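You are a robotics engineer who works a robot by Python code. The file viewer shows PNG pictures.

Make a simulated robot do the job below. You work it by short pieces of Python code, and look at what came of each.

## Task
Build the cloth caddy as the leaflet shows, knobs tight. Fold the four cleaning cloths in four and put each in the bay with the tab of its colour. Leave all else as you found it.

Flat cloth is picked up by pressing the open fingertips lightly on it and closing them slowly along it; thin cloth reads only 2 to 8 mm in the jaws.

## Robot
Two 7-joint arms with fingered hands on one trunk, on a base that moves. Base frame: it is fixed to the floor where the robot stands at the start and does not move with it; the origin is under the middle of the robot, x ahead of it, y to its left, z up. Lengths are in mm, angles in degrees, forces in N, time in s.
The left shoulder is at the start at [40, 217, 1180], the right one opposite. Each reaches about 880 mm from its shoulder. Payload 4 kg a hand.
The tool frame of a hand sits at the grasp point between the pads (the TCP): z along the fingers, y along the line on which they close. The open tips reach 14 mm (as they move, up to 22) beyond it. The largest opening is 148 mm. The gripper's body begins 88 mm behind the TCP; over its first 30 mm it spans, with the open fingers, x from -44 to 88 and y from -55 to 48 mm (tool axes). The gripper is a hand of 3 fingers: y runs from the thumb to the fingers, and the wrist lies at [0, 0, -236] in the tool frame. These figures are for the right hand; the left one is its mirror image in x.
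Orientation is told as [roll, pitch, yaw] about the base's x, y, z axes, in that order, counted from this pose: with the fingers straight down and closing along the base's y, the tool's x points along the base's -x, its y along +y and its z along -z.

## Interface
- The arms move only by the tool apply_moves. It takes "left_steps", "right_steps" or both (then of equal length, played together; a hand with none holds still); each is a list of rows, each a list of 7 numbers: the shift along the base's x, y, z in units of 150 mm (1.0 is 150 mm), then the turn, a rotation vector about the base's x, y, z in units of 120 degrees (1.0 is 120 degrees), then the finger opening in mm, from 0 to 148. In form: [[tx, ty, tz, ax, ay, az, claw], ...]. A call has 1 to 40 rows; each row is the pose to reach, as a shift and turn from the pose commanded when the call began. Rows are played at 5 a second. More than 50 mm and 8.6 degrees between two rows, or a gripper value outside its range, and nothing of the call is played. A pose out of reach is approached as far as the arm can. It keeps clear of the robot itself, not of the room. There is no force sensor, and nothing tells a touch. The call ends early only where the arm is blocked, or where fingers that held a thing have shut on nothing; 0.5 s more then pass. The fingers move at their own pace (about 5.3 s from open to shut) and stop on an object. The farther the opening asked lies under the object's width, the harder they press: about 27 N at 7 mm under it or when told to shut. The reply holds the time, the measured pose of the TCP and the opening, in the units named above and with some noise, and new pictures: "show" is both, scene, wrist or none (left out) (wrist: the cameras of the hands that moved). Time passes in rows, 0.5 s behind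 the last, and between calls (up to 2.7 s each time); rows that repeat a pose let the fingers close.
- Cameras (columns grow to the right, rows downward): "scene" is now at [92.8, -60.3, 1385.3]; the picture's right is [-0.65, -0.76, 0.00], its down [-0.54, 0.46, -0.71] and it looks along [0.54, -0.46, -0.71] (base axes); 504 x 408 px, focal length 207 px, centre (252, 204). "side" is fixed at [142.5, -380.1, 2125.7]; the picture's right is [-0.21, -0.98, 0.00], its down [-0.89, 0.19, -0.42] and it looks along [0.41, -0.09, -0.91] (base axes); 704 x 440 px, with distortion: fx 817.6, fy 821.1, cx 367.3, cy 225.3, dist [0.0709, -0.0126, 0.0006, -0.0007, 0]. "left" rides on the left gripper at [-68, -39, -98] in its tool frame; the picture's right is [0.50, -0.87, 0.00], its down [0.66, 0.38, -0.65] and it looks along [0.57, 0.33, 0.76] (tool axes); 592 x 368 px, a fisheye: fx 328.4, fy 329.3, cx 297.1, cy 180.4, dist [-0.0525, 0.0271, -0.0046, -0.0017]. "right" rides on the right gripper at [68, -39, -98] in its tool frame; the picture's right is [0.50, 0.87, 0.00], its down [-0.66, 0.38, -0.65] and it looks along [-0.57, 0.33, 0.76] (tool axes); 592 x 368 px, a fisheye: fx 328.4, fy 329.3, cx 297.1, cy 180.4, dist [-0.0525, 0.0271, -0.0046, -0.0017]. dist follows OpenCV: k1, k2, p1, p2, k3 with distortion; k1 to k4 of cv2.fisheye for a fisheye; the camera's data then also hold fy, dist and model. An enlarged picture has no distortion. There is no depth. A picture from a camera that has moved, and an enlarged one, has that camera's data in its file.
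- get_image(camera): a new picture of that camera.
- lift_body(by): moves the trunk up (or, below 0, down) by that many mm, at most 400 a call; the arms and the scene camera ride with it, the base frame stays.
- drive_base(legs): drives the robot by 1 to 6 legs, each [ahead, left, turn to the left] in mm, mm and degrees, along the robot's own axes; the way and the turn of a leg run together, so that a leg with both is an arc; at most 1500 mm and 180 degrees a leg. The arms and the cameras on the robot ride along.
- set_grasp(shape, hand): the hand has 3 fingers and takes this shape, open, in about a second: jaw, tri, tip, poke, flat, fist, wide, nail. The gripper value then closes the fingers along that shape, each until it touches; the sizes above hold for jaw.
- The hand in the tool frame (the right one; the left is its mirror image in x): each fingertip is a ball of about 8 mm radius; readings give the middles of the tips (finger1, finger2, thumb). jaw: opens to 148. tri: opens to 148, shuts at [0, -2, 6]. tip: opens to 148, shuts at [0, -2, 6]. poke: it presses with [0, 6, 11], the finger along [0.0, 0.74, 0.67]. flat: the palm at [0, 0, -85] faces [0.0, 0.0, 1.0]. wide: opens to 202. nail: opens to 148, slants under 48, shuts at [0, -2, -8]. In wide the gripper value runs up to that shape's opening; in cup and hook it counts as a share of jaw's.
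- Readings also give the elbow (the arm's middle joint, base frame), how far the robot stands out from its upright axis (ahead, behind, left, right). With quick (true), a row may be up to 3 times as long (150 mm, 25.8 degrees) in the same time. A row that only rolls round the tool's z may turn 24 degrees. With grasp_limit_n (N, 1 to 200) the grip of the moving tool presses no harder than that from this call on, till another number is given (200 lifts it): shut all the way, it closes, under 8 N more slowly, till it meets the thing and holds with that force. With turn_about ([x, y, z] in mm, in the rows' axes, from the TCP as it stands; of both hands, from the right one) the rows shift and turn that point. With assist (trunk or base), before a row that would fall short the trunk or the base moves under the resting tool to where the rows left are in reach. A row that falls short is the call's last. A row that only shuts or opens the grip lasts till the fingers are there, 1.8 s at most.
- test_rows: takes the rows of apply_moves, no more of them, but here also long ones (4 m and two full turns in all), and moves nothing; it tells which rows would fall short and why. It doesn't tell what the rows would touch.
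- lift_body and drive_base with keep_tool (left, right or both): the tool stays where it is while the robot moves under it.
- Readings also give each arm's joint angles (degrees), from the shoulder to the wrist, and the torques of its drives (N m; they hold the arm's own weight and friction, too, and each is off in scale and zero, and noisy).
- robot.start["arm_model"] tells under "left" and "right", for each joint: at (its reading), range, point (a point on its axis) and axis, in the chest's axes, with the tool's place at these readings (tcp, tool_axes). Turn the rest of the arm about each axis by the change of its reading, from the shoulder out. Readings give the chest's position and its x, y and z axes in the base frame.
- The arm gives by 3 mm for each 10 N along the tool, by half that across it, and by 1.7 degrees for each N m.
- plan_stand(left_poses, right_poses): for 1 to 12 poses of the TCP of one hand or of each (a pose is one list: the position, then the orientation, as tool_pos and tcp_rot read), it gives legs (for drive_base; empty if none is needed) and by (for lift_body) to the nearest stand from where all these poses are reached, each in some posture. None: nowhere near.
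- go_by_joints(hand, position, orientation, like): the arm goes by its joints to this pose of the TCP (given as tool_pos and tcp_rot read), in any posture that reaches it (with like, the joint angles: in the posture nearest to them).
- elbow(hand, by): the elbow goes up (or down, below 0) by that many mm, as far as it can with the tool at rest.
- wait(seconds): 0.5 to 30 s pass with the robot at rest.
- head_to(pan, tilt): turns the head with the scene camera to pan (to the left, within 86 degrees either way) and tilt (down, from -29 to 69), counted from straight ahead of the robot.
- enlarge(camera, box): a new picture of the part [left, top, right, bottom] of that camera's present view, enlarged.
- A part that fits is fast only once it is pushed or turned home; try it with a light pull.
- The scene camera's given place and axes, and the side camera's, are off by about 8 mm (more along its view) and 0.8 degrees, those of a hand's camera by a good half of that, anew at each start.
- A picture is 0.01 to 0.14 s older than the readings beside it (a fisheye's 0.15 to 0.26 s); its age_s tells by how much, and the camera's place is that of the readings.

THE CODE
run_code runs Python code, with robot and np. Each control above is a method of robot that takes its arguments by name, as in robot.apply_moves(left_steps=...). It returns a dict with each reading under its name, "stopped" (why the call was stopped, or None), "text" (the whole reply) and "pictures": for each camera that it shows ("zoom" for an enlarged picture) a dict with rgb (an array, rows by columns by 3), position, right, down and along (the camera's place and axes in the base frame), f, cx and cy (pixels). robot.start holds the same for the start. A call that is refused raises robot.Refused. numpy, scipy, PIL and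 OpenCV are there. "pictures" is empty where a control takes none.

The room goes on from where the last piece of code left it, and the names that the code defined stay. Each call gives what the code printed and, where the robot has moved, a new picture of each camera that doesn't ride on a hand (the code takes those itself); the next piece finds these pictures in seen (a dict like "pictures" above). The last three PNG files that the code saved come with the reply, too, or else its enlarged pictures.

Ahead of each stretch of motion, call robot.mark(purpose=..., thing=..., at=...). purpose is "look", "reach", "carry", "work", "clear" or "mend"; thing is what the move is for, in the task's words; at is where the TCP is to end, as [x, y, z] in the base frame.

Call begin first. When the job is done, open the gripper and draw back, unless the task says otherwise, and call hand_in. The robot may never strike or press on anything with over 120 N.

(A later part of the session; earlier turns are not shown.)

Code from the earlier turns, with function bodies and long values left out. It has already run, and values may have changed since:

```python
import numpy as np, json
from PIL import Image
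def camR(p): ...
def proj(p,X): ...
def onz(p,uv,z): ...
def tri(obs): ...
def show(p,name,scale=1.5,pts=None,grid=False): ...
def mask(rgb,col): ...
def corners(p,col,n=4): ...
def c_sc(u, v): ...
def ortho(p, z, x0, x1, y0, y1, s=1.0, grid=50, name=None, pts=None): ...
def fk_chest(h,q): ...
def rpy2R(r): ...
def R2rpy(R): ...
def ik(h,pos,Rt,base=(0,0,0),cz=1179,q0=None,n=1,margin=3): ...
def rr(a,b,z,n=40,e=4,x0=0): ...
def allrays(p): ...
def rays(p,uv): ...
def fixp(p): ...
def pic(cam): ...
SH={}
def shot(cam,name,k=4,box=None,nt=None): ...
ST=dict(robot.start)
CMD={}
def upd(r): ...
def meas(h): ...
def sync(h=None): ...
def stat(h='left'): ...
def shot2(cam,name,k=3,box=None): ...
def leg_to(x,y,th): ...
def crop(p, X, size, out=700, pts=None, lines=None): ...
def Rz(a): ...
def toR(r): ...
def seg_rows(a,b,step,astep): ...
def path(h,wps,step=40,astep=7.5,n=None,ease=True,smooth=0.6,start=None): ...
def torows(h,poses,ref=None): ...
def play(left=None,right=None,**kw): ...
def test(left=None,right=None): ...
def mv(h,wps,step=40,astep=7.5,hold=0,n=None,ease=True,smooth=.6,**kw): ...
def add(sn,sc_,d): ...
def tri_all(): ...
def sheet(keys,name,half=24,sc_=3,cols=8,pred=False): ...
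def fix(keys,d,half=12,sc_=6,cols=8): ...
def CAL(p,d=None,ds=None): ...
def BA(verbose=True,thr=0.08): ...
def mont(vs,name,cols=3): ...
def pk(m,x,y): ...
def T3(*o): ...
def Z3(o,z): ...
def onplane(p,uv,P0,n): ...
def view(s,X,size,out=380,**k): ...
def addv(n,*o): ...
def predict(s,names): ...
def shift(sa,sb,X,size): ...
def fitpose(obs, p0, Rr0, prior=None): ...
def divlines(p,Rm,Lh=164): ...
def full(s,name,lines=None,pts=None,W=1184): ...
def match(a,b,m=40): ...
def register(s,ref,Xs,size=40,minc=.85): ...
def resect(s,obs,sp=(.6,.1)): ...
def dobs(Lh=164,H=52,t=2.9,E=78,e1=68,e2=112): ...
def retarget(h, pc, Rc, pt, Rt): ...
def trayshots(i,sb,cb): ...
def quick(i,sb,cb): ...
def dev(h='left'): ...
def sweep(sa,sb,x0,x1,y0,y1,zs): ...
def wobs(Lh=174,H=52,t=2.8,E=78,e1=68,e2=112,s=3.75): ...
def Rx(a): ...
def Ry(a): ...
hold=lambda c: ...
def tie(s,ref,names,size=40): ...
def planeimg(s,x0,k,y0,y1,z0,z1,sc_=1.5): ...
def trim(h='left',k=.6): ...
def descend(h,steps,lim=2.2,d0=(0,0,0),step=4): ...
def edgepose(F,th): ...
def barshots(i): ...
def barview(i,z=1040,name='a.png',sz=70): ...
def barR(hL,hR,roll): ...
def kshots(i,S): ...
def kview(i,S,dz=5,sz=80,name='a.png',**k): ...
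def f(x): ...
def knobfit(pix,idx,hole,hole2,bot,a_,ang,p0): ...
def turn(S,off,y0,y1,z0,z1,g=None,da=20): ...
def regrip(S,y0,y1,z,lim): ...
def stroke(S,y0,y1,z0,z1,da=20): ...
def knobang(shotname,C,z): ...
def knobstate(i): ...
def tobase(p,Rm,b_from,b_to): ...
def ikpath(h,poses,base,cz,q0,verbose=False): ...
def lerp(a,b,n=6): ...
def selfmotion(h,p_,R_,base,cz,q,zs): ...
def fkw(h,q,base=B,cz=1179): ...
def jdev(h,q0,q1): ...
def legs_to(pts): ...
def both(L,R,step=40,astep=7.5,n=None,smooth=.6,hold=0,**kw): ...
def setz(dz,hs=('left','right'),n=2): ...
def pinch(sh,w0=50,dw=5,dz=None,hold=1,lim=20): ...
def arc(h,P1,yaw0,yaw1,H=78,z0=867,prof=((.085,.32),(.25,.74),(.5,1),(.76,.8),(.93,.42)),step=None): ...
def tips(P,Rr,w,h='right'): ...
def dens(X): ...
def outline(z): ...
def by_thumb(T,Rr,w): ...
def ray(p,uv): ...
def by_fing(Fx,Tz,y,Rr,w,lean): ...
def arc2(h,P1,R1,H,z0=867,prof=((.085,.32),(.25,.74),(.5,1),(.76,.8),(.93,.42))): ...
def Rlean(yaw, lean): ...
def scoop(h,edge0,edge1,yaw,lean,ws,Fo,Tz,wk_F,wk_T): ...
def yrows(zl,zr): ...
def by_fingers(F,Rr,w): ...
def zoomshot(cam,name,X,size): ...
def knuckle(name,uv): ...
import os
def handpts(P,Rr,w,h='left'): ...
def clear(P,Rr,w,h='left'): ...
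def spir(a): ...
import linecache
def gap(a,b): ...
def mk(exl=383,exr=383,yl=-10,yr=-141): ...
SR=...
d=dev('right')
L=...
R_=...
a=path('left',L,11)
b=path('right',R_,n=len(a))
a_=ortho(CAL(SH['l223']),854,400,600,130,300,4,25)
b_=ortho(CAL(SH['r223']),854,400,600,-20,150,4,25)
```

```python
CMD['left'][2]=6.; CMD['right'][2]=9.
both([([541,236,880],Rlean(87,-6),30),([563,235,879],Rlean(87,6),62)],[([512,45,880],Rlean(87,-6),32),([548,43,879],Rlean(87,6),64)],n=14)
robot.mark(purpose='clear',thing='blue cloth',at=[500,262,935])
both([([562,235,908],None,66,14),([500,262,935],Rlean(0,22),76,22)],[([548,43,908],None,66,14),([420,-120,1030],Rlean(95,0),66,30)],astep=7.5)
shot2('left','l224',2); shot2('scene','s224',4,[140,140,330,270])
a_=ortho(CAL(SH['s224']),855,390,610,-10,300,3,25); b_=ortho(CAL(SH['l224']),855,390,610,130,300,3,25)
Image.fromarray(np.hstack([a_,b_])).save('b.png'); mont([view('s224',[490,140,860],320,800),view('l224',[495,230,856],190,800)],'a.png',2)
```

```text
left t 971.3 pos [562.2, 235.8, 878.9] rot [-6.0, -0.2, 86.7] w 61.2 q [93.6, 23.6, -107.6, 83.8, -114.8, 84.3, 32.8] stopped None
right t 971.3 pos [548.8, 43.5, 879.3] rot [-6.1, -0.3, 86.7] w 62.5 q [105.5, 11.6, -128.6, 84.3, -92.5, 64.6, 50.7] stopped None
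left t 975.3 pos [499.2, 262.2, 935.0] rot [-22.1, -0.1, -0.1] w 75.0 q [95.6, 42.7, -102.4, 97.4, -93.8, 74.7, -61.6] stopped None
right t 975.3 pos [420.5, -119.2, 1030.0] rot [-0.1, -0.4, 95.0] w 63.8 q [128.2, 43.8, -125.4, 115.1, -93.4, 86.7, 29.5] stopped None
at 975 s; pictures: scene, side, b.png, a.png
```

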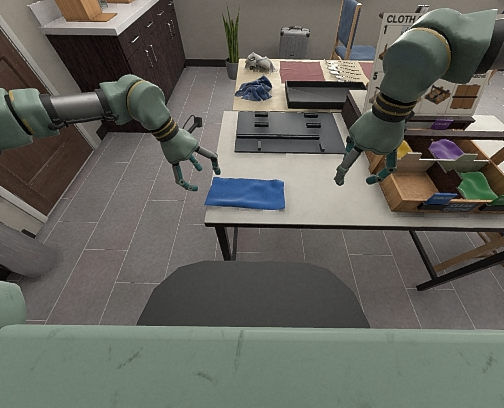

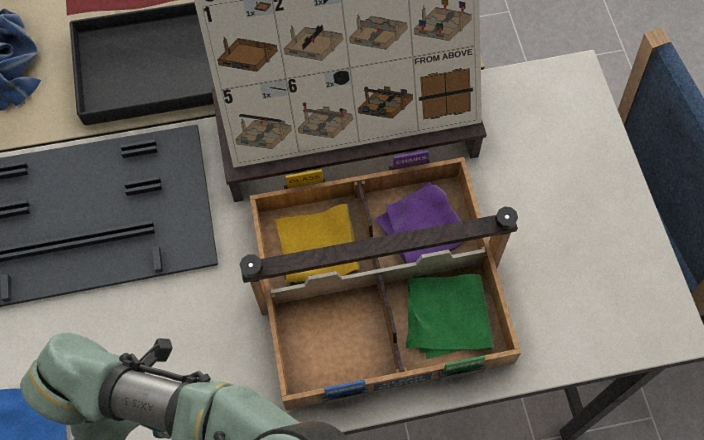

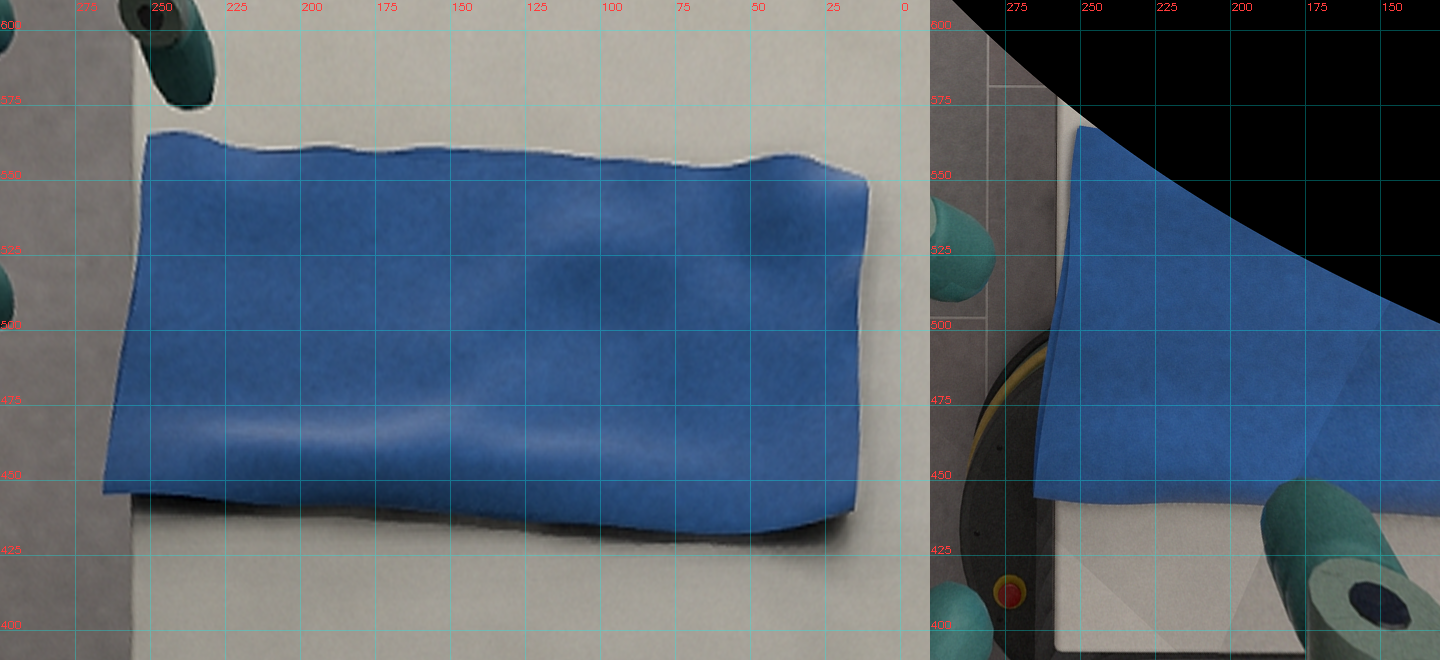

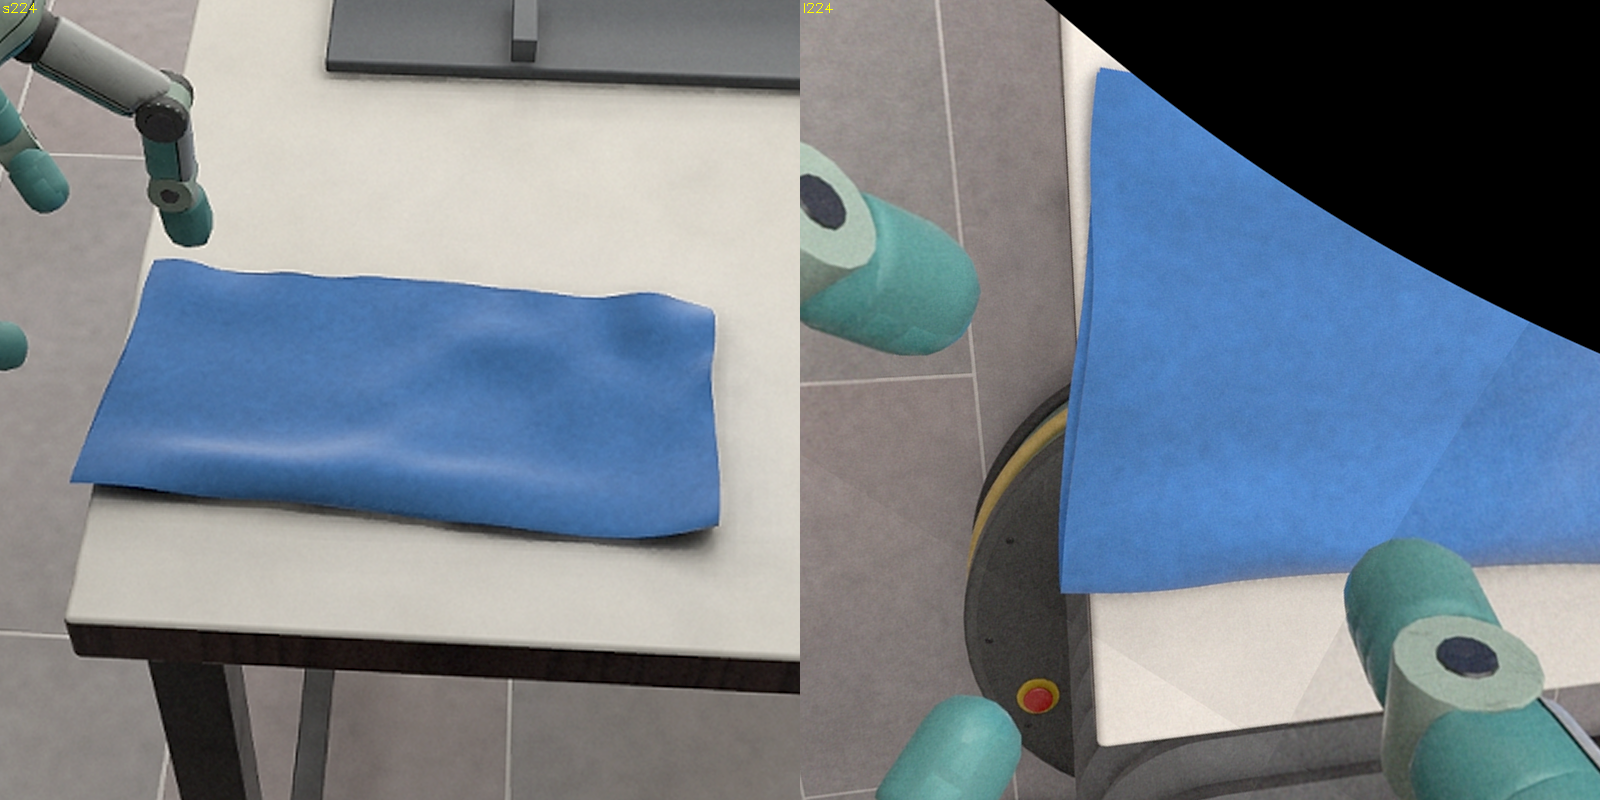

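```python
SL=scoop('left',[504,259],[504,259],-3,27,list(np.linspace(54,0,13)),[6.5,12.5,14,16],[869.5,860.3,858.6],[0,22,42,54],[0,24,45])
print([tips(*r_)[[0,1,2],1:].round().tolist() for r_ in SL[::3]])
L=[(SL[0][0]+[0,2,45],SL[0][1],54,14),(SL[0][0]+[0,0,8],None,None,12),(SL[0][0],None,None,4)]
a=path('left',L,16,6); test(a+SL,None)
robot.mark(purpose='reach',thing='blue cloth: the left end of the strip',at=[float(v) for v in SL[0][0].round()])
play(left=a); stat('left'); d=dev('left')
if abs(d[0])<1.8 and abs(d[1])<2 and d[2]<2.5:
    robot.mark(purpose='work',thing='blue cloth: pinch the end of the strip',at=[float(v) for v in SL[-1][0].round()])
    play(left=SL[1:],grasp_limit_n=20); stat('left'); dev('left'); print(ST['left_fingertips'])
shot2('left','l225',2); shot2('scene','s225',4,[140,140,330,270])
full('l225','a.png',W=1000); im=ortho(CAL(SH['s225']),855,390,610,-10,340,3,25,'b.png')
```

```text
[[[277.0, 835.0], [273.0, 835.0], [228.0, 859.0]], [[274.0, 840.0], [272.0, 840.0], [235.0, 859.0]], [[273.0, 845.0], [271.0, 845.0], [243.0, 860.0]], [[270.0, 854.0], [268.0, 854.0], [249.0, 864.0]], [[266.0, 864.0], [265.0, 864.0], [255.0, 870.0]]]
test: every row is in reach
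left fingertips at the last pose, as now bent (base frame): [[544.0, 281.0, 855.0], [466.0, 285.0, 855.0], [501.0, 222.0, 887.0]]
left t 977.7 pos [503.9, 262.7, 849.3] rot [-27.3, 0.0, -3.3] w 53.8 q [83.4, 42.3, -100.9, 90.4, -90.9, 66.2, -71.8] stopped None
dev [-0.3  0.6  1.2] [-0.3  0.  -0.3] tq [15.49, 0.59, 5.94, 0.0, 0.2, -0.22, -0.02]
left t 980.7 pos [503.9, 264.7, 871.1] rot [-27.2, 0.1, -3.3] w 16.8 q [86.4, 42.9, -101.8, 91.6, -89.6, 67.5, -71.5] stopped None
dev [-0.4  0.  -0.1] [-0.2  0.1 -0.3] tq [17.01, 1.03, 6.45, 0.06, 0.22, -0.07, -0.02]
[[-5.8, 3.5, 2.4], [4.6, 2.5, 0.9], [-0.2, -12.5, 2.6]]
at 981 s; pictures: scene, side, a.png, b.png
```

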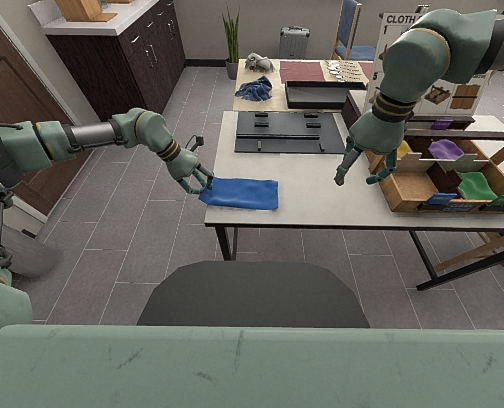

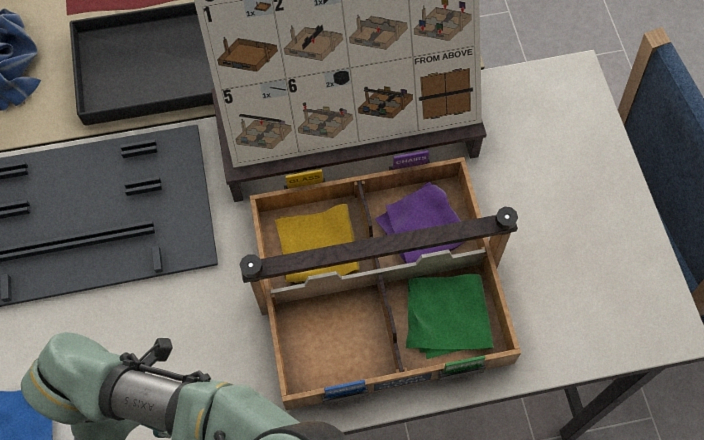

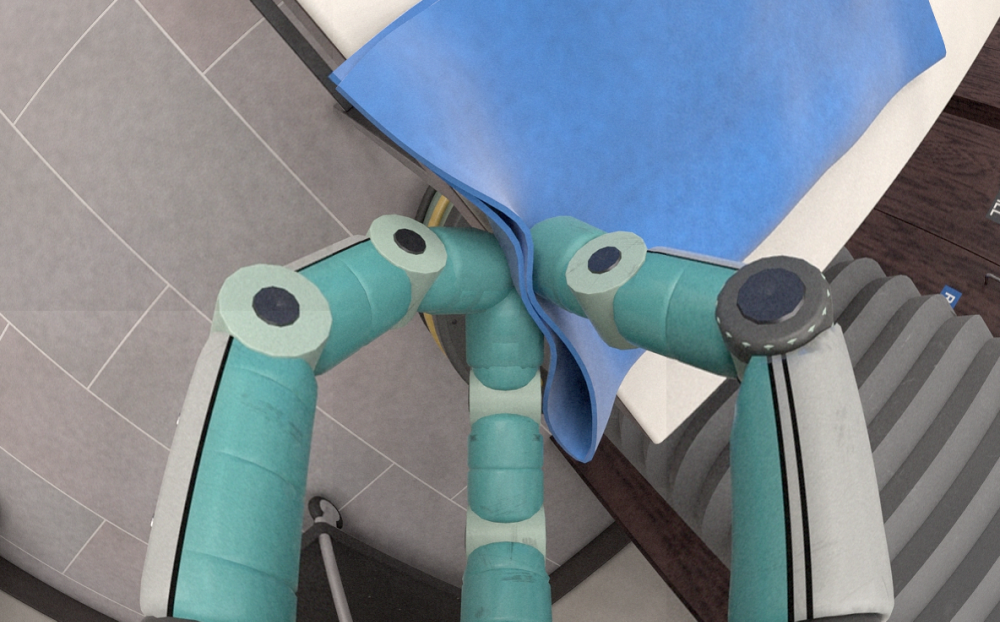

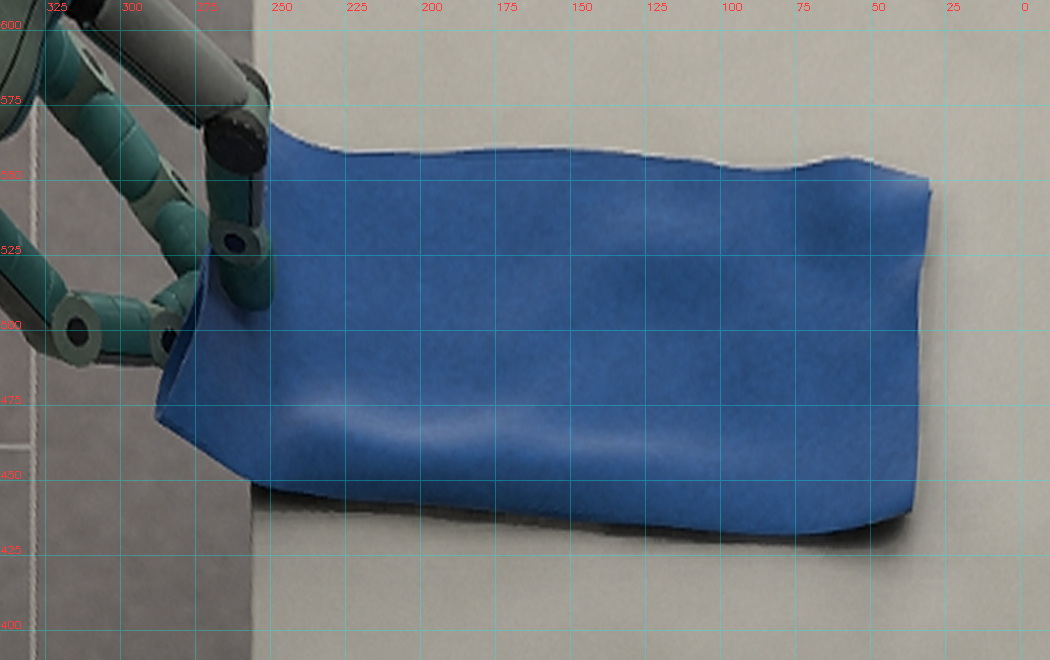

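```python
robot.mark(purpose='work',thing='blue cloth: second fold',at=[499,180,886])
w=[([505,302,895],Rlean(-3,27),None),([507,349,926],Rlean(-3,26),None)]
test(path('left',w,9),None); mv('left',w,step=9); dev('left')
shot2('left','l226',2); shot2('scene','s226',4,[120,140,330,270])
full('l226','a.png',W=1000); im=ortho(CAL(SH['s226']),855,390,610,60,410,3,25,'b.png')
```

```text
test: every row is in reach
left fingertips at the last pose, as now bent (base frame): [[513.0, 352.0, 922.0], [502.0, 352.0, 924.0], [506.0, 338.0, 928.0]]
left t 984.0 pos [506.3, 349.7, 925.6] rot [-26.3, -0.3, -3.3] w 16.8 q [93.1, 51.5, -101.8, 89.5, -87.1, 78.7, -84.9] stopped None
dev [-0.7  0.7 -0.4] [-0.3 -0.3 -0.3] tq [16.45, -0.22, 7.04, -0.44, 0.21, 0.08, -0.02]
at 984 s; pictures: scene, side, a.png, b.png
```

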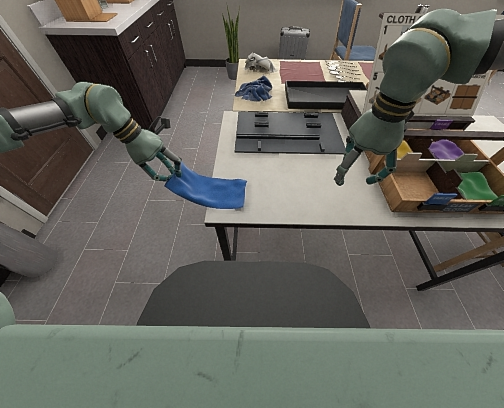

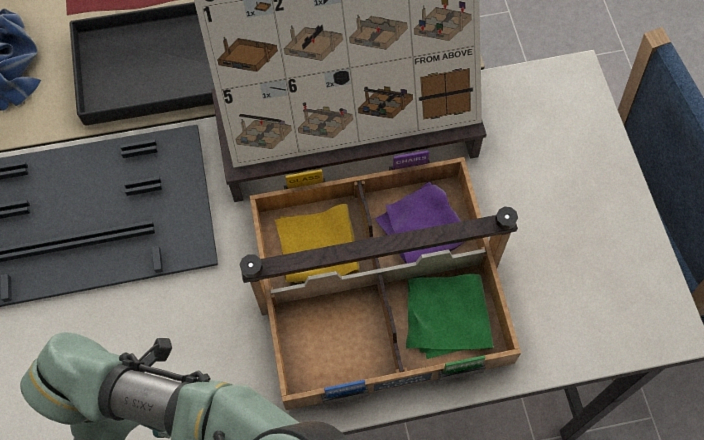

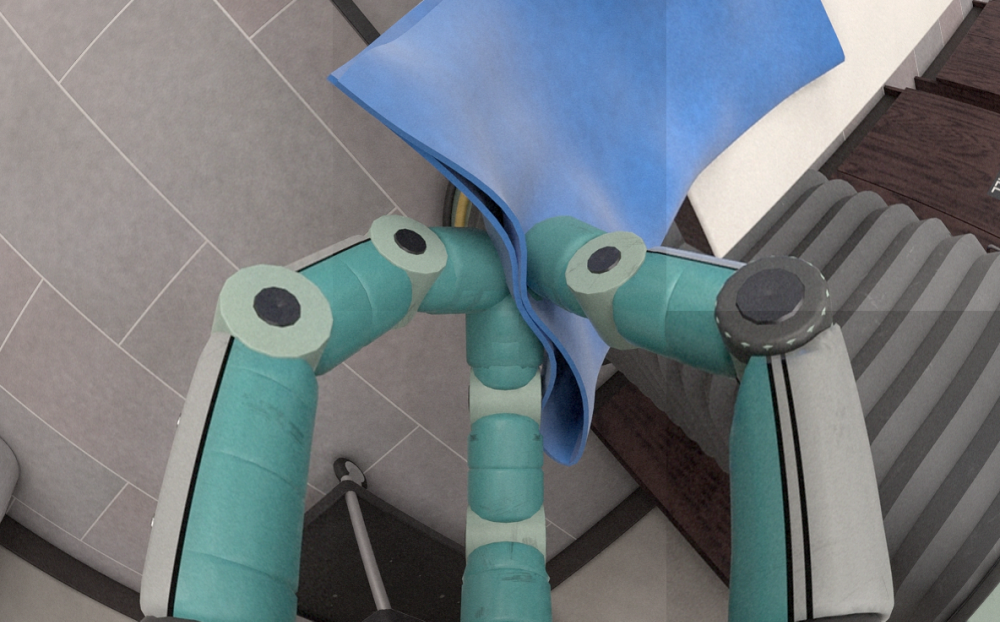

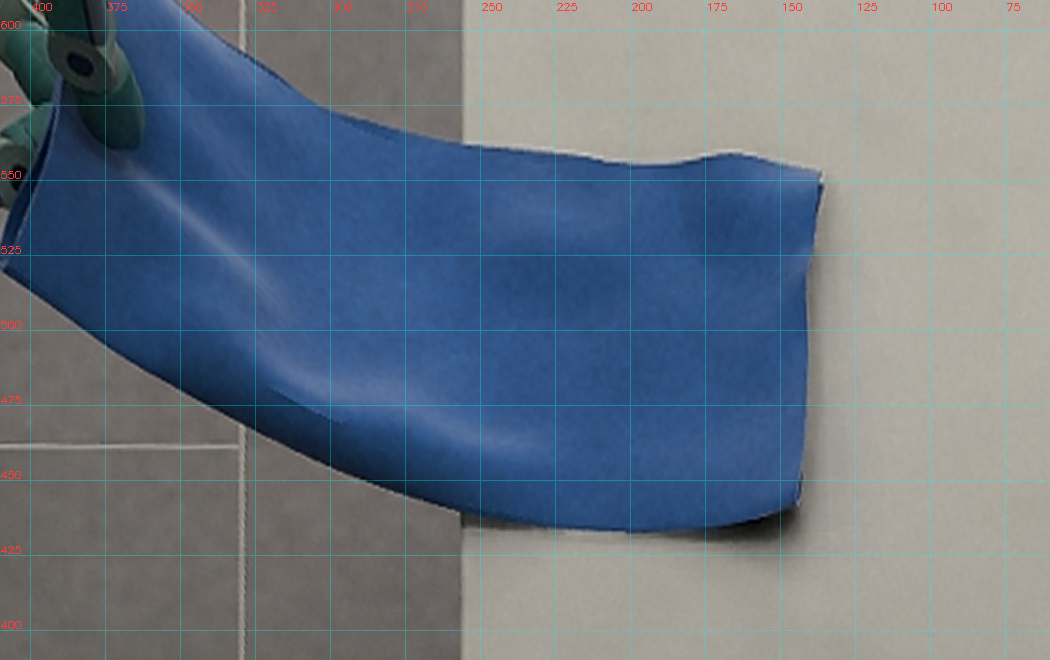

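```python
w=[([507,350,936],Rlean(-3,24),None),([505,312,952],Rlean(-3,15),None),([503,268,956],Rlean(-3,2),None),([501,219,934],Rlean(-3,-12),None),([500,180,887],Rlean(-3,-22),None)]
test(path('left',w,11,5),None); mv('left',w,step=11,astep=5,smooth=.4); dev('left')
shot2('left','l227',2); shot2('scene','s227',4,[120,140,330,270])
full('l227','a.png',W=1000); im=ortho(CAL(SH['s227']),857,400,600,100,320,4,25,'b.png')
```

```text
test: every row is in reach
left fingertips at the last pose, as now bent (base frame): [[506.0, 185.0, 887.0], [495.0, 184.0, 887.0], [499.0, 171.0, 880.0]]
left t 989.4 pos [499.5, 179.5, 887.3] rot [22.0, 0.1, -3.2] w 16.0 q [101.6, 2.4, -122.0, 81.8, -110.3, 98.4, -49.3] stopped None
dev [-0.5 -0.5  0.3] [ 0.   0.1 -0.2] tq [18.48, 2.11, 4.36, -1.5, -0.28, 0.02, 0.04]
at 989 s; pictures: scene, side, a.png, b.png
```

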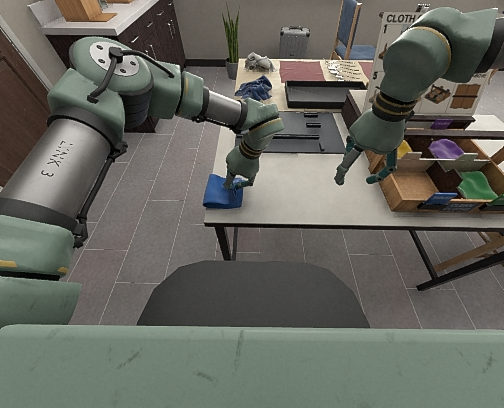

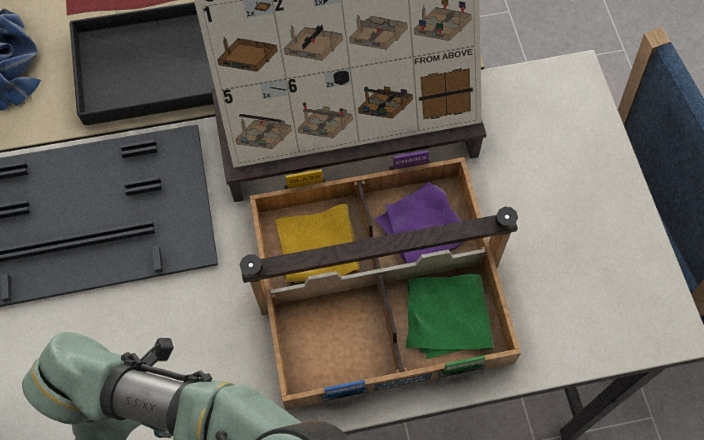

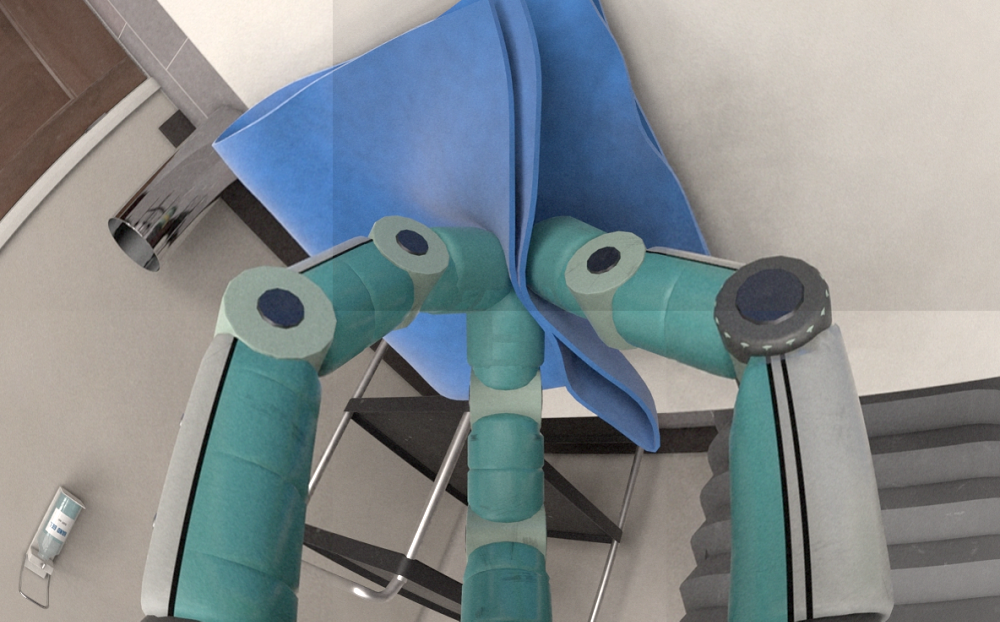

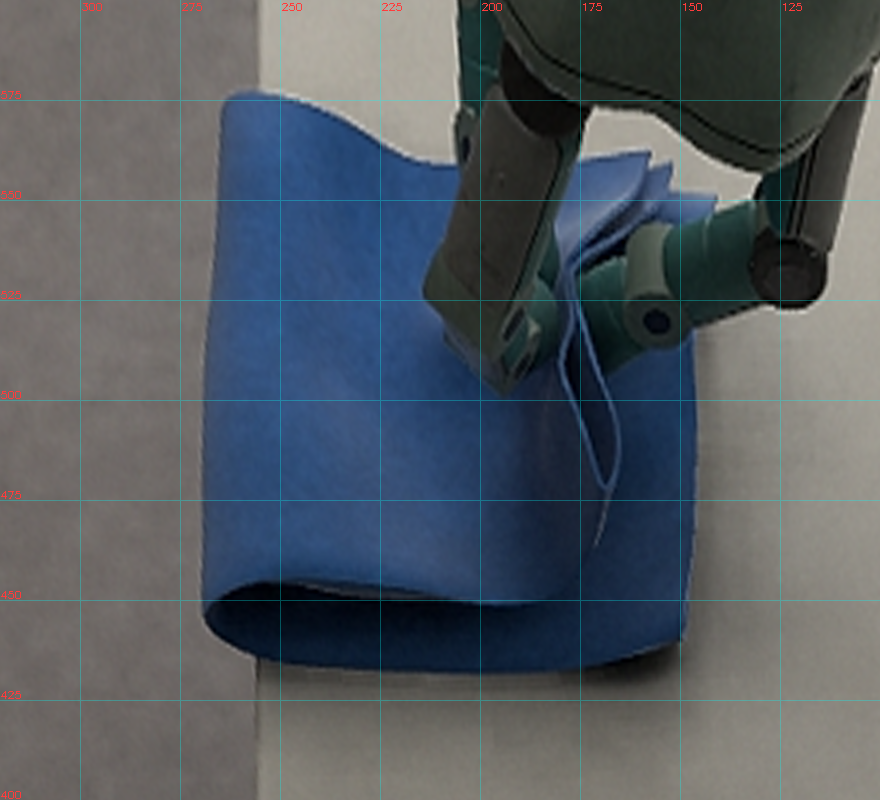

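```python
W=[([500,178,882],-8,34),([499,163,876],5,56),([499,151,875],12,64)]
wps=[(by_fingers(F,Rlean(-3,l),w),Rlean(-3,l),w) for F,l,w in W]
for p,Rr,w in wps: print(p.round(1),tips(p,Rr,w).round(0).tolist())
CMD['left'][2]=14.
mv('left',wps,n=14)
robot.mark(purpose='clear',thing='blue cloth',at=[500,240,935])
mv('left',[([498,130,915],Rlean(-3,16),66),([500,240,935],Rlean(-3,30),70)],step=30)
shot2('left','l228',2); shot2('scene','s228',4,[120,140,330,270])
a_=ortho(CAL(SH['s228']),858,400,600,100,310,3.6,25); b_=ortho(CAL(SH['l228']),858,400,600,100,310,3.6,25)
Image.fromarray(np.hstack([a_,b_])).save('b.png'); mont([view('s228',[495,205,860],200,700),view('l228',[495,205,860],200,700)],'a.png',2)
```

```text
[499.3 164.8 886.2] [[478.0, 179.0, 882.0], [522.0, 177.0, 882.0], [498.0, 141.0, 877.0]]
[498.1 145.6 883.5] [[468.0, 165.0, 876.0], [530.0, 161.0, 876.0], [496.0, 109.0, 881.0]]
[498.  132.7 885. ] [[464.0, 153.0, 875.0], [534.0, 149.0, 875.0], [496.0, 92.0, 887.0]]
left t 992.6 pos [497.5, 134.0, 885.2] rot [-11.9, -0.3, -3.3] w 62.8 q [92.3, 20.1, -104.2, 90.9, -105.2, 77.3, -46.5] stopped None
left t 995.2 pos [499.5, 240.5, 934.7] rot [-30.1, -0.2, -3.2] w 69.0 q [88.7, 43.3, -94.3, 95.4, -90.7, 74.1, -68.2] stopped None
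at 995 s; pictures: scene, side, b.png, a.png
```

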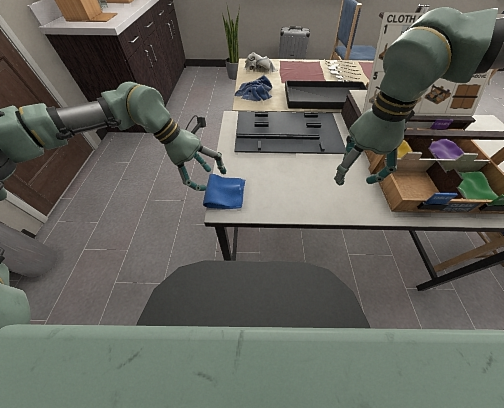

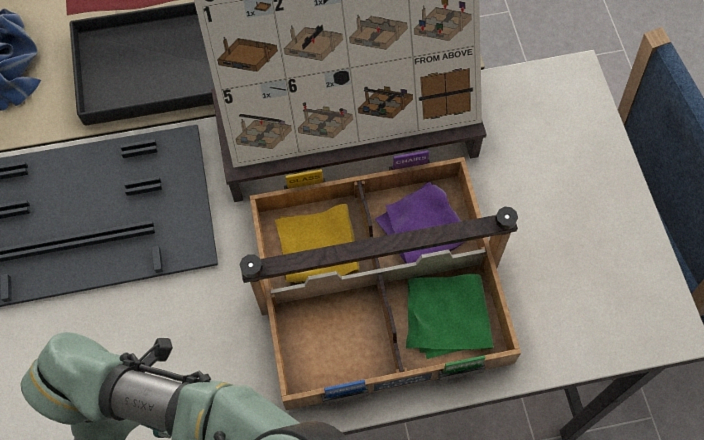

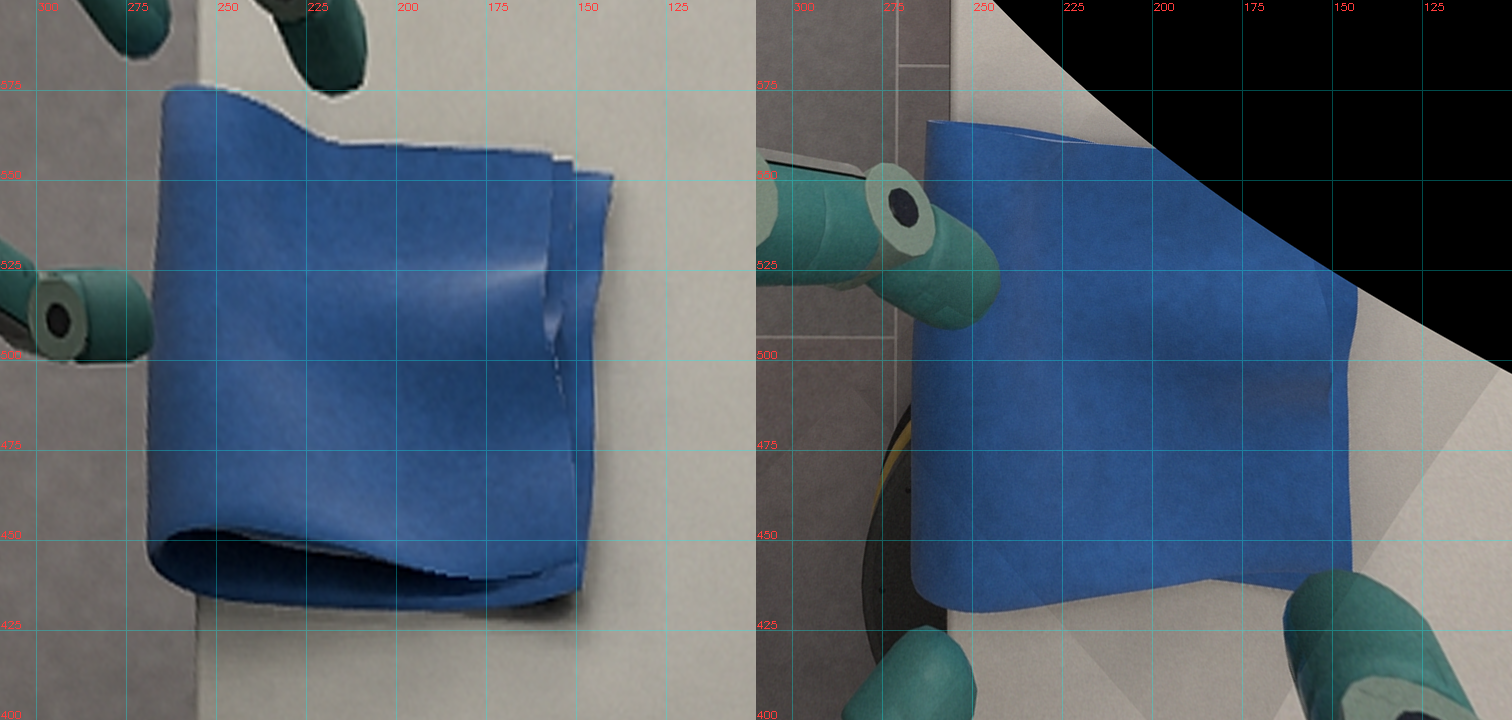

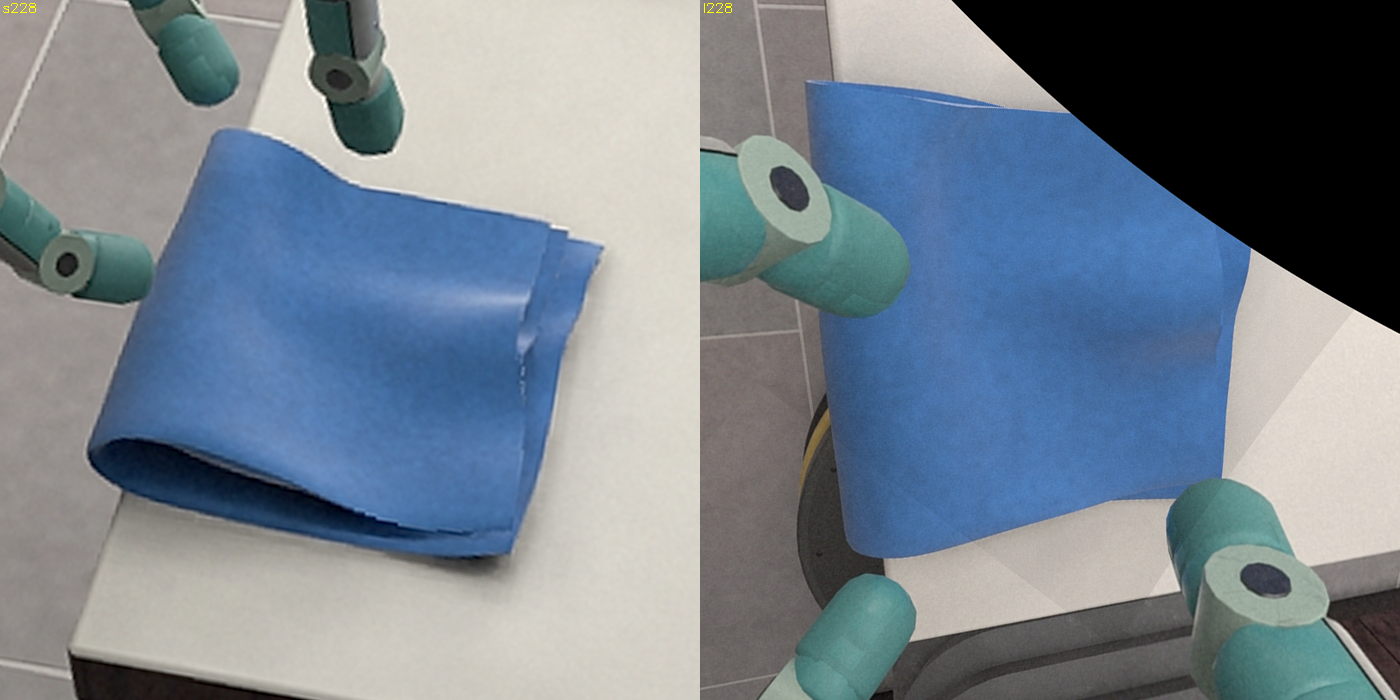

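```python
SL=scoop('left',[499,259],[499,259],-2,41,list(np.linspace(83,0,19)),[7,13,22],[871.5,860.8,860.3],[0,20,83],[0,20,83])
print([tips(*r_)[[0,1,2],1:].round().tolist() for r_ in SL[::3]])
L=[(SL[0][0]+[0,3,62],SL[0][1],83,14),(SL[0][0]+[0,1,10],None,None,12),(SL[0][0],None,None,4)]
a=path('left',L,16,6); test(a+SL,None)
robot.mark(purpose='reach',thing='blue cloth: the spine of the folded cloth',at=[float(v) for v in SL[0][0].round()])
play(left=a); stat('left'); d=dev('left')
if abs(d[0])<1.8 and abs(d[1])<2 and d[2]<2.5:
    robot.mark(purpose='work',thing='blue cloth: pinch its spine',at=[float(v) for v in SL[-1][0].round()])
    play(left=SL[1:],grasp_limit_n=20); stat('left'); dev('left'); print(ST['left_fingertips'])
shot2('left','l229',2); shot2('scene','s229',4,[120,140,330,270])
full('l229','a.png',W=1000); im=ortho(CAL(SH['s229']),857,400,600,110,330,4,25,'b.png')
```

```text
[[[282.0, 812.0], [279.0, 812.0], [225.0, 860.0]], [[280.0, 819.0], [278.0, 819.0], [231.0, 860.0]], [[278.0, 825.0], [276.0, 825.0], [237.0, 861.0]], [[276.0, 832.0], [274.0, 832.0], [243.0, 861.0]], [[274.0, 839.0], [272.0, 839.0], [248.0, 861.0]], [[271.0, 849.0], [270.0, 849.0], [253.0, 864.0]], [[266.0, 864.0], [266.0, 864.0], [257.0, 872.0]]]
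test: every row is in reach
left fingertips at the last pose, as now bent (base frame): [[536.0, 278.0, 852.0], [462.0, 281.0, 852.0], [497.0, 231.0, 894.0]]
left t 998.2 pos [498.9, 267.2, 832.7] rot [-41.2, -0.2, -2.0] w 82.8 q [70.7, 46.8, -89.2, 86.2, -80.8, 63.5, -85.9] stopped None
dev [-0.4  0.9  0.3] [-0.2 -0.2 -0. ] tq [14.83, 2.72, 5.96, 1.35, 0.35, -0.05, -0.05]
left t 1002.8 pos [499.3, 268.1, 870.4] rot [-41.1, -0.2, -1.9] w 17.5 q [74.6, 48.3, -88.6, 89.3, -81.3, 66.3, -83.1] stopped None
dev [ 0.   1.2 -0.4] [-0.1 -0.2  0.1] tq [16.02, 2.1, 6.17, 0.29, 0.33, -0.07, -0.01]
[[-4.7, 3.4, 0.9], [4.8, 3.1, -0.1], [-0.1, -12.6, 3.8]]
at 1003 s; pictures: scene, side, a.png, b.png
```

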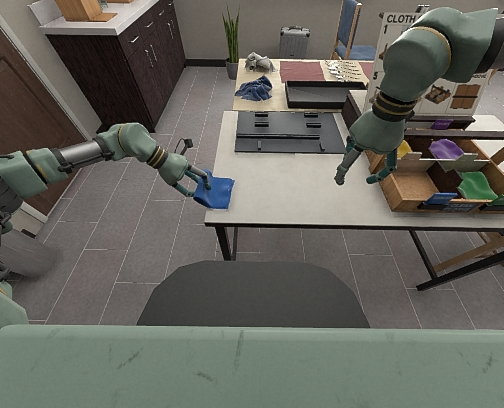

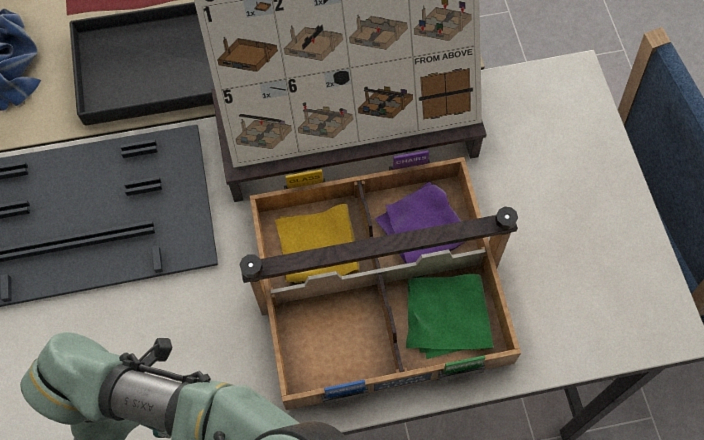

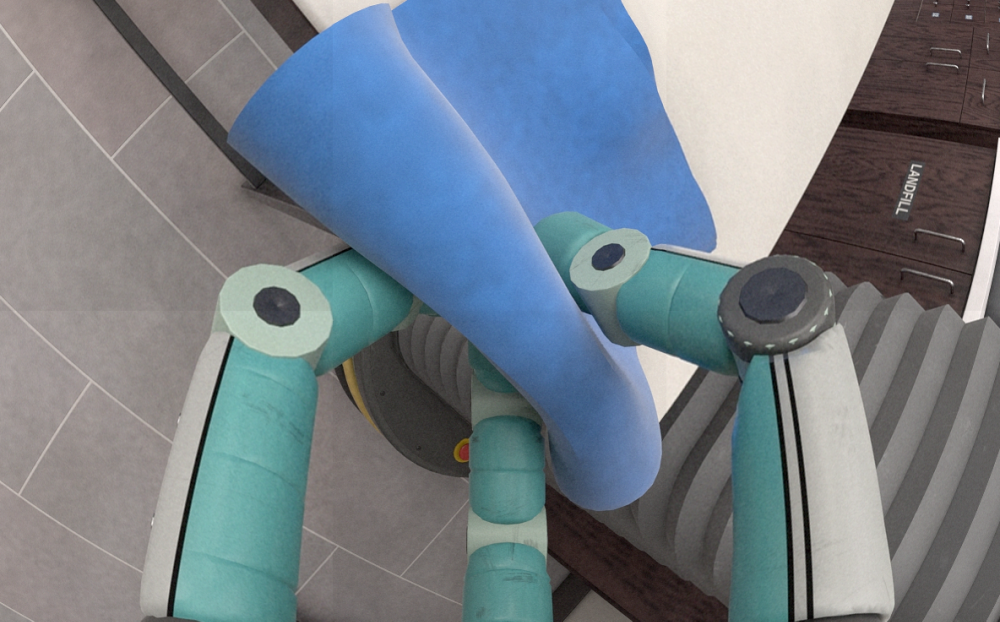

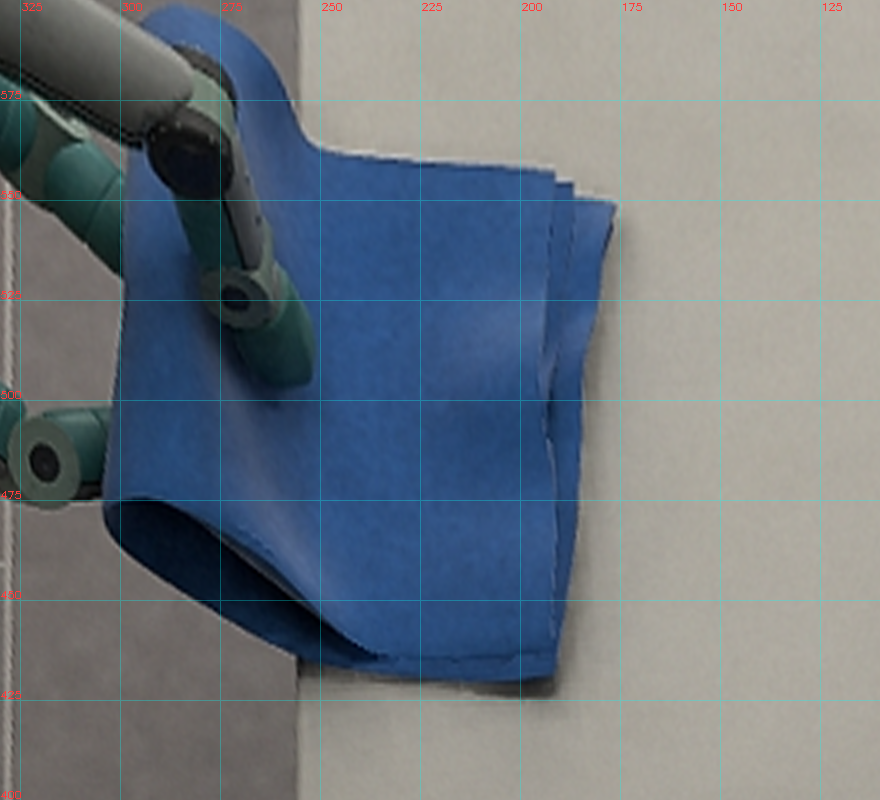

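```python
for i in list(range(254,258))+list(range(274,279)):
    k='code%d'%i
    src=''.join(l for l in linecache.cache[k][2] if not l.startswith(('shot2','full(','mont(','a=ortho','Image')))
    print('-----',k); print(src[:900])
Bn=(20,-440,0); q0=np.array(ST['left_joint angles'])
for P,yaw,l,w in [([522,-360,1030],180,12,14),([522,-360,950],180,12,14),([522,-400,920],180,12,14),([522,-425,887],180,12,14),([522,-435,885],180,6,36),([522,-445,886],180,0,60),([520,-448,925],180,0,60),([515,-445,1000],180,0,60)]:
    e,q0,el=ik('left',np.array(P,float),Rlean(yaw,l),Bn,1179,q0); print(P,round(float(e),3),q0.round(0),clear(P,Rlean(yaw,l),w))
```

```text
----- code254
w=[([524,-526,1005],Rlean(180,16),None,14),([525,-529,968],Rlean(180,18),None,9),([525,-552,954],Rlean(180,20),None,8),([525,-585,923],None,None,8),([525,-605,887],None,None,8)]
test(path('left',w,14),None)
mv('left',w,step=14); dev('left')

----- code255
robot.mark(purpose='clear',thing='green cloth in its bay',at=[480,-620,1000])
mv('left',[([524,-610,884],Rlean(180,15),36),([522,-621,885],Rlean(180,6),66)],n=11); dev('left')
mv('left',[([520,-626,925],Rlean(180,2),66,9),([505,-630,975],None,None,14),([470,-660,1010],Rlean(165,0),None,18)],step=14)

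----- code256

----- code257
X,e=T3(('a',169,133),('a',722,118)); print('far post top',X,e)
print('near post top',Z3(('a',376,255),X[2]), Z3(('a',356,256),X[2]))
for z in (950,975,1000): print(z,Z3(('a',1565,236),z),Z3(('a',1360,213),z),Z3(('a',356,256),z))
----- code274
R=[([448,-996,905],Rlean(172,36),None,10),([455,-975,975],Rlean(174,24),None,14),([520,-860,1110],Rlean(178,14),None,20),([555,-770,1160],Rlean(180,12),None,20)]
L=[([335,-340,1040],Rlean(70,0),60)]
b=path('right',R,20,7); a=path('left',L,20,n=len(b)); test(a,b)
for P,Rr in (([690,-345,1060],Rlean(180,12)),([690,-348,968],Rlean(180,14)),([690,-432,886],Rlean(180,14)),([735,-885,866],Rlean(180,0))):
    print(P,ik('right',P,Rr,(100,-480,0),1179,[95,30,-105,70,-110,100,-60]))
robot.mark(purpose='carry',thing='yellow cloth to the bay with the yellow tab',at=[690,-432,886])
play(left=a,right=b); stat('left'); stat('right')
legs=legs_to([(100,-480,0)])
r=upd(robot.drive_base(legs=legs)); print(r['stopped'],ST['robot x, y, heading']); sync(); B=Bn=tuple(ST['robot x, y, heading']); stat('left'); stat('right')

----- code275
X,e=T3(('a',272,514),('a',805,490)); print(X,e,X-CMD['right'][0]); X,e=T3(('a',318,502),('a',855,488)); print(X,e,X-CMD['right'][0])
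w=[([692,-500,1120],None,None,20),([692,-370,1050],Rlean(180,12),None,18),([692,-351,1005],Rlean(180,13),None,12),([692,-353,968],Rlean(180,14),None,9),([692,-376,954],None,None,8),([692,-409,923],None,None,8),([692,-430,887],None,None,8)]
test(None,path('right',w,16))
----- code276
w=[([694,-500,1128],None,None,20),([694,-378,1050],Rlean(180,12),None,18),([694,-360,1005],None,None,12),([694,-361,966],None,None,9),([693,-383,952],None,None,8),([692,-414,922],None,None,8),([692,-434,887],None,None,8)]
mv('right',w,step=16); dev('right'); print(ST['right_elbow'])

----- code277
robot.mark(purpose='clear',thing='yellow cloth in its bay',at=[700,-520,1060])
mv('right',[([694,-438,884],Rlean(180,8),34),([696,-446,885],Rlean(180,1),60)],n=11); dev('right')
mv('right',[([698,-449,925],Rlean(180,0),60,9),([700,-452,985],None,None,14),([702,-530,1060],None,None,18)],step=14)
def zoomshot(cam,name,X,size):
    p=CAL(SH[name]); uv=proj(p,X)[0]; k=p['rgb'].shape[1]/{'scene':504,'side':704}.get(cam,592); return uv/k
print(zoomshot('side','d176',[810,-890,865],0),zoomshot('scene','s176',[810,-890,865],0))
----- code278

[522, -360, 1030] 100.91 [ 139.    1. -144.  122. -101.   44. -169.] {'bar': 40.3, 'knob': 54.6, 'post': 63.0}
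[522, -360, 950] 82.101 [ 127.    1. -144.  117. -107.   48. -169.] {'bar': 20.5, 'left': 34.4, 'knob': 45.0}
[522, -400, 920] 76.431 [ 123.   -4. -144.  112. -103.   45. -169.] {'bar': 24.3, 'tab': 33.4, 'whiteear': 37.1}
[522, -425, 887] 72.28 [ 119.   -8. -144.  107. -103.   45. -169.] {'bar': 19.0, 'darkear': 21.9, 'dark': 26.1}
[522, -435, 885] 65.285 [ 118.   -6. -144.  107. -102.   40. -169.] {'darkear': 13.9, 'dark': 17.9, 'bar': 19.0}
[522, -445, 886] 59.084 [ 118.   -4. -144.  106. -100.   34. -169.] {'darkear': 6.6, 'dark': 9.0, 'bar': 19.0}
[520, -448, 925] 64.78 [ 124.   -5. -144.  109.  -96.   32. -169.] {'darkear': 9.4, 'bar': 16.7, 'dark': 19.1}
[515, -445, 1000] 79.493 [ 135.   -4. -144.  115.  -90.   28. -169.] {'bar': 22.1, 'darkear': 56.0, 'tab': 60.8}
at 1003 s; pictures: none, as the robot has not moved
```

```python
Bn=(-5,-473,0); q0=np.array([100,30,-105,90,-110,90,110.])
for P,yaw,l,w in [([500,-380,1055],180,12,14),([522,-357,950],180,14,14),([522,-426,886],180,14,14),([522,-442,886],180,2,60),([500,-445,1000],180,0,60)]:
    e,q0,el=ik('left',np.array(P,float),Rlean(yaw,l),Bn,1179,q0); print(P,round(float(e),3),q0.round(0))
L=[([499,262,905],Rlean(-2,36),None,10),([497,245,975],Rlean(8,22),None,14),([490,218,1035],Rlean(90,12),None,16),([485,205,1055],Rlean(180,13),None,16)]
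a=path('left',L,16,7); test(a,None)
robot.mark(purpose='carry',thing='blue cloth to the bay with the blue tab',at=[522,-426,886])
play(left=a); stat('left')
z=robot.enlarge(camera='scene',box=[160,110,280,240])
Image.fromarray(z['pictures']['zoom']['rgb']).resize((780,845),Image.LANCZOS).save('b.png')
```

```text
[500, -380, 1055] 0.0 [ 114.   15. -109.   88. -106.  111.  121.]
[522, -357, 950] 0.0 [ 104.   16. -113.   87. -113.  103.  125.]
[522, -426, 886] 0.0 [  96.    6. -113.   78. -115.  100.  129.]
[522, -442, 886] 0.0 [  92.   12. -106.   82. -114.   93.  132.]
[500, -445, 1000] 0.0 [ 104.   15. -101.   89. -108.  101.  131.]
test: every row is in reach
left fingertips at the last pose, as now bent (base frame): [[480.0, 203.0, 1053.0], [490.0, 203.0, 1054.0], [485.0, 219.0, 1054.0]]
left t 1011.1 pos [484.8, 204.6, 1054.6] rot [-13.1, -0.3, 179.6] w 15.5 q [107.4, 16.9, -95.5, 89.3, -123.3, 127.9, 114.8] stopped None
at 1011 s; pictures: scene, side, b.png
```

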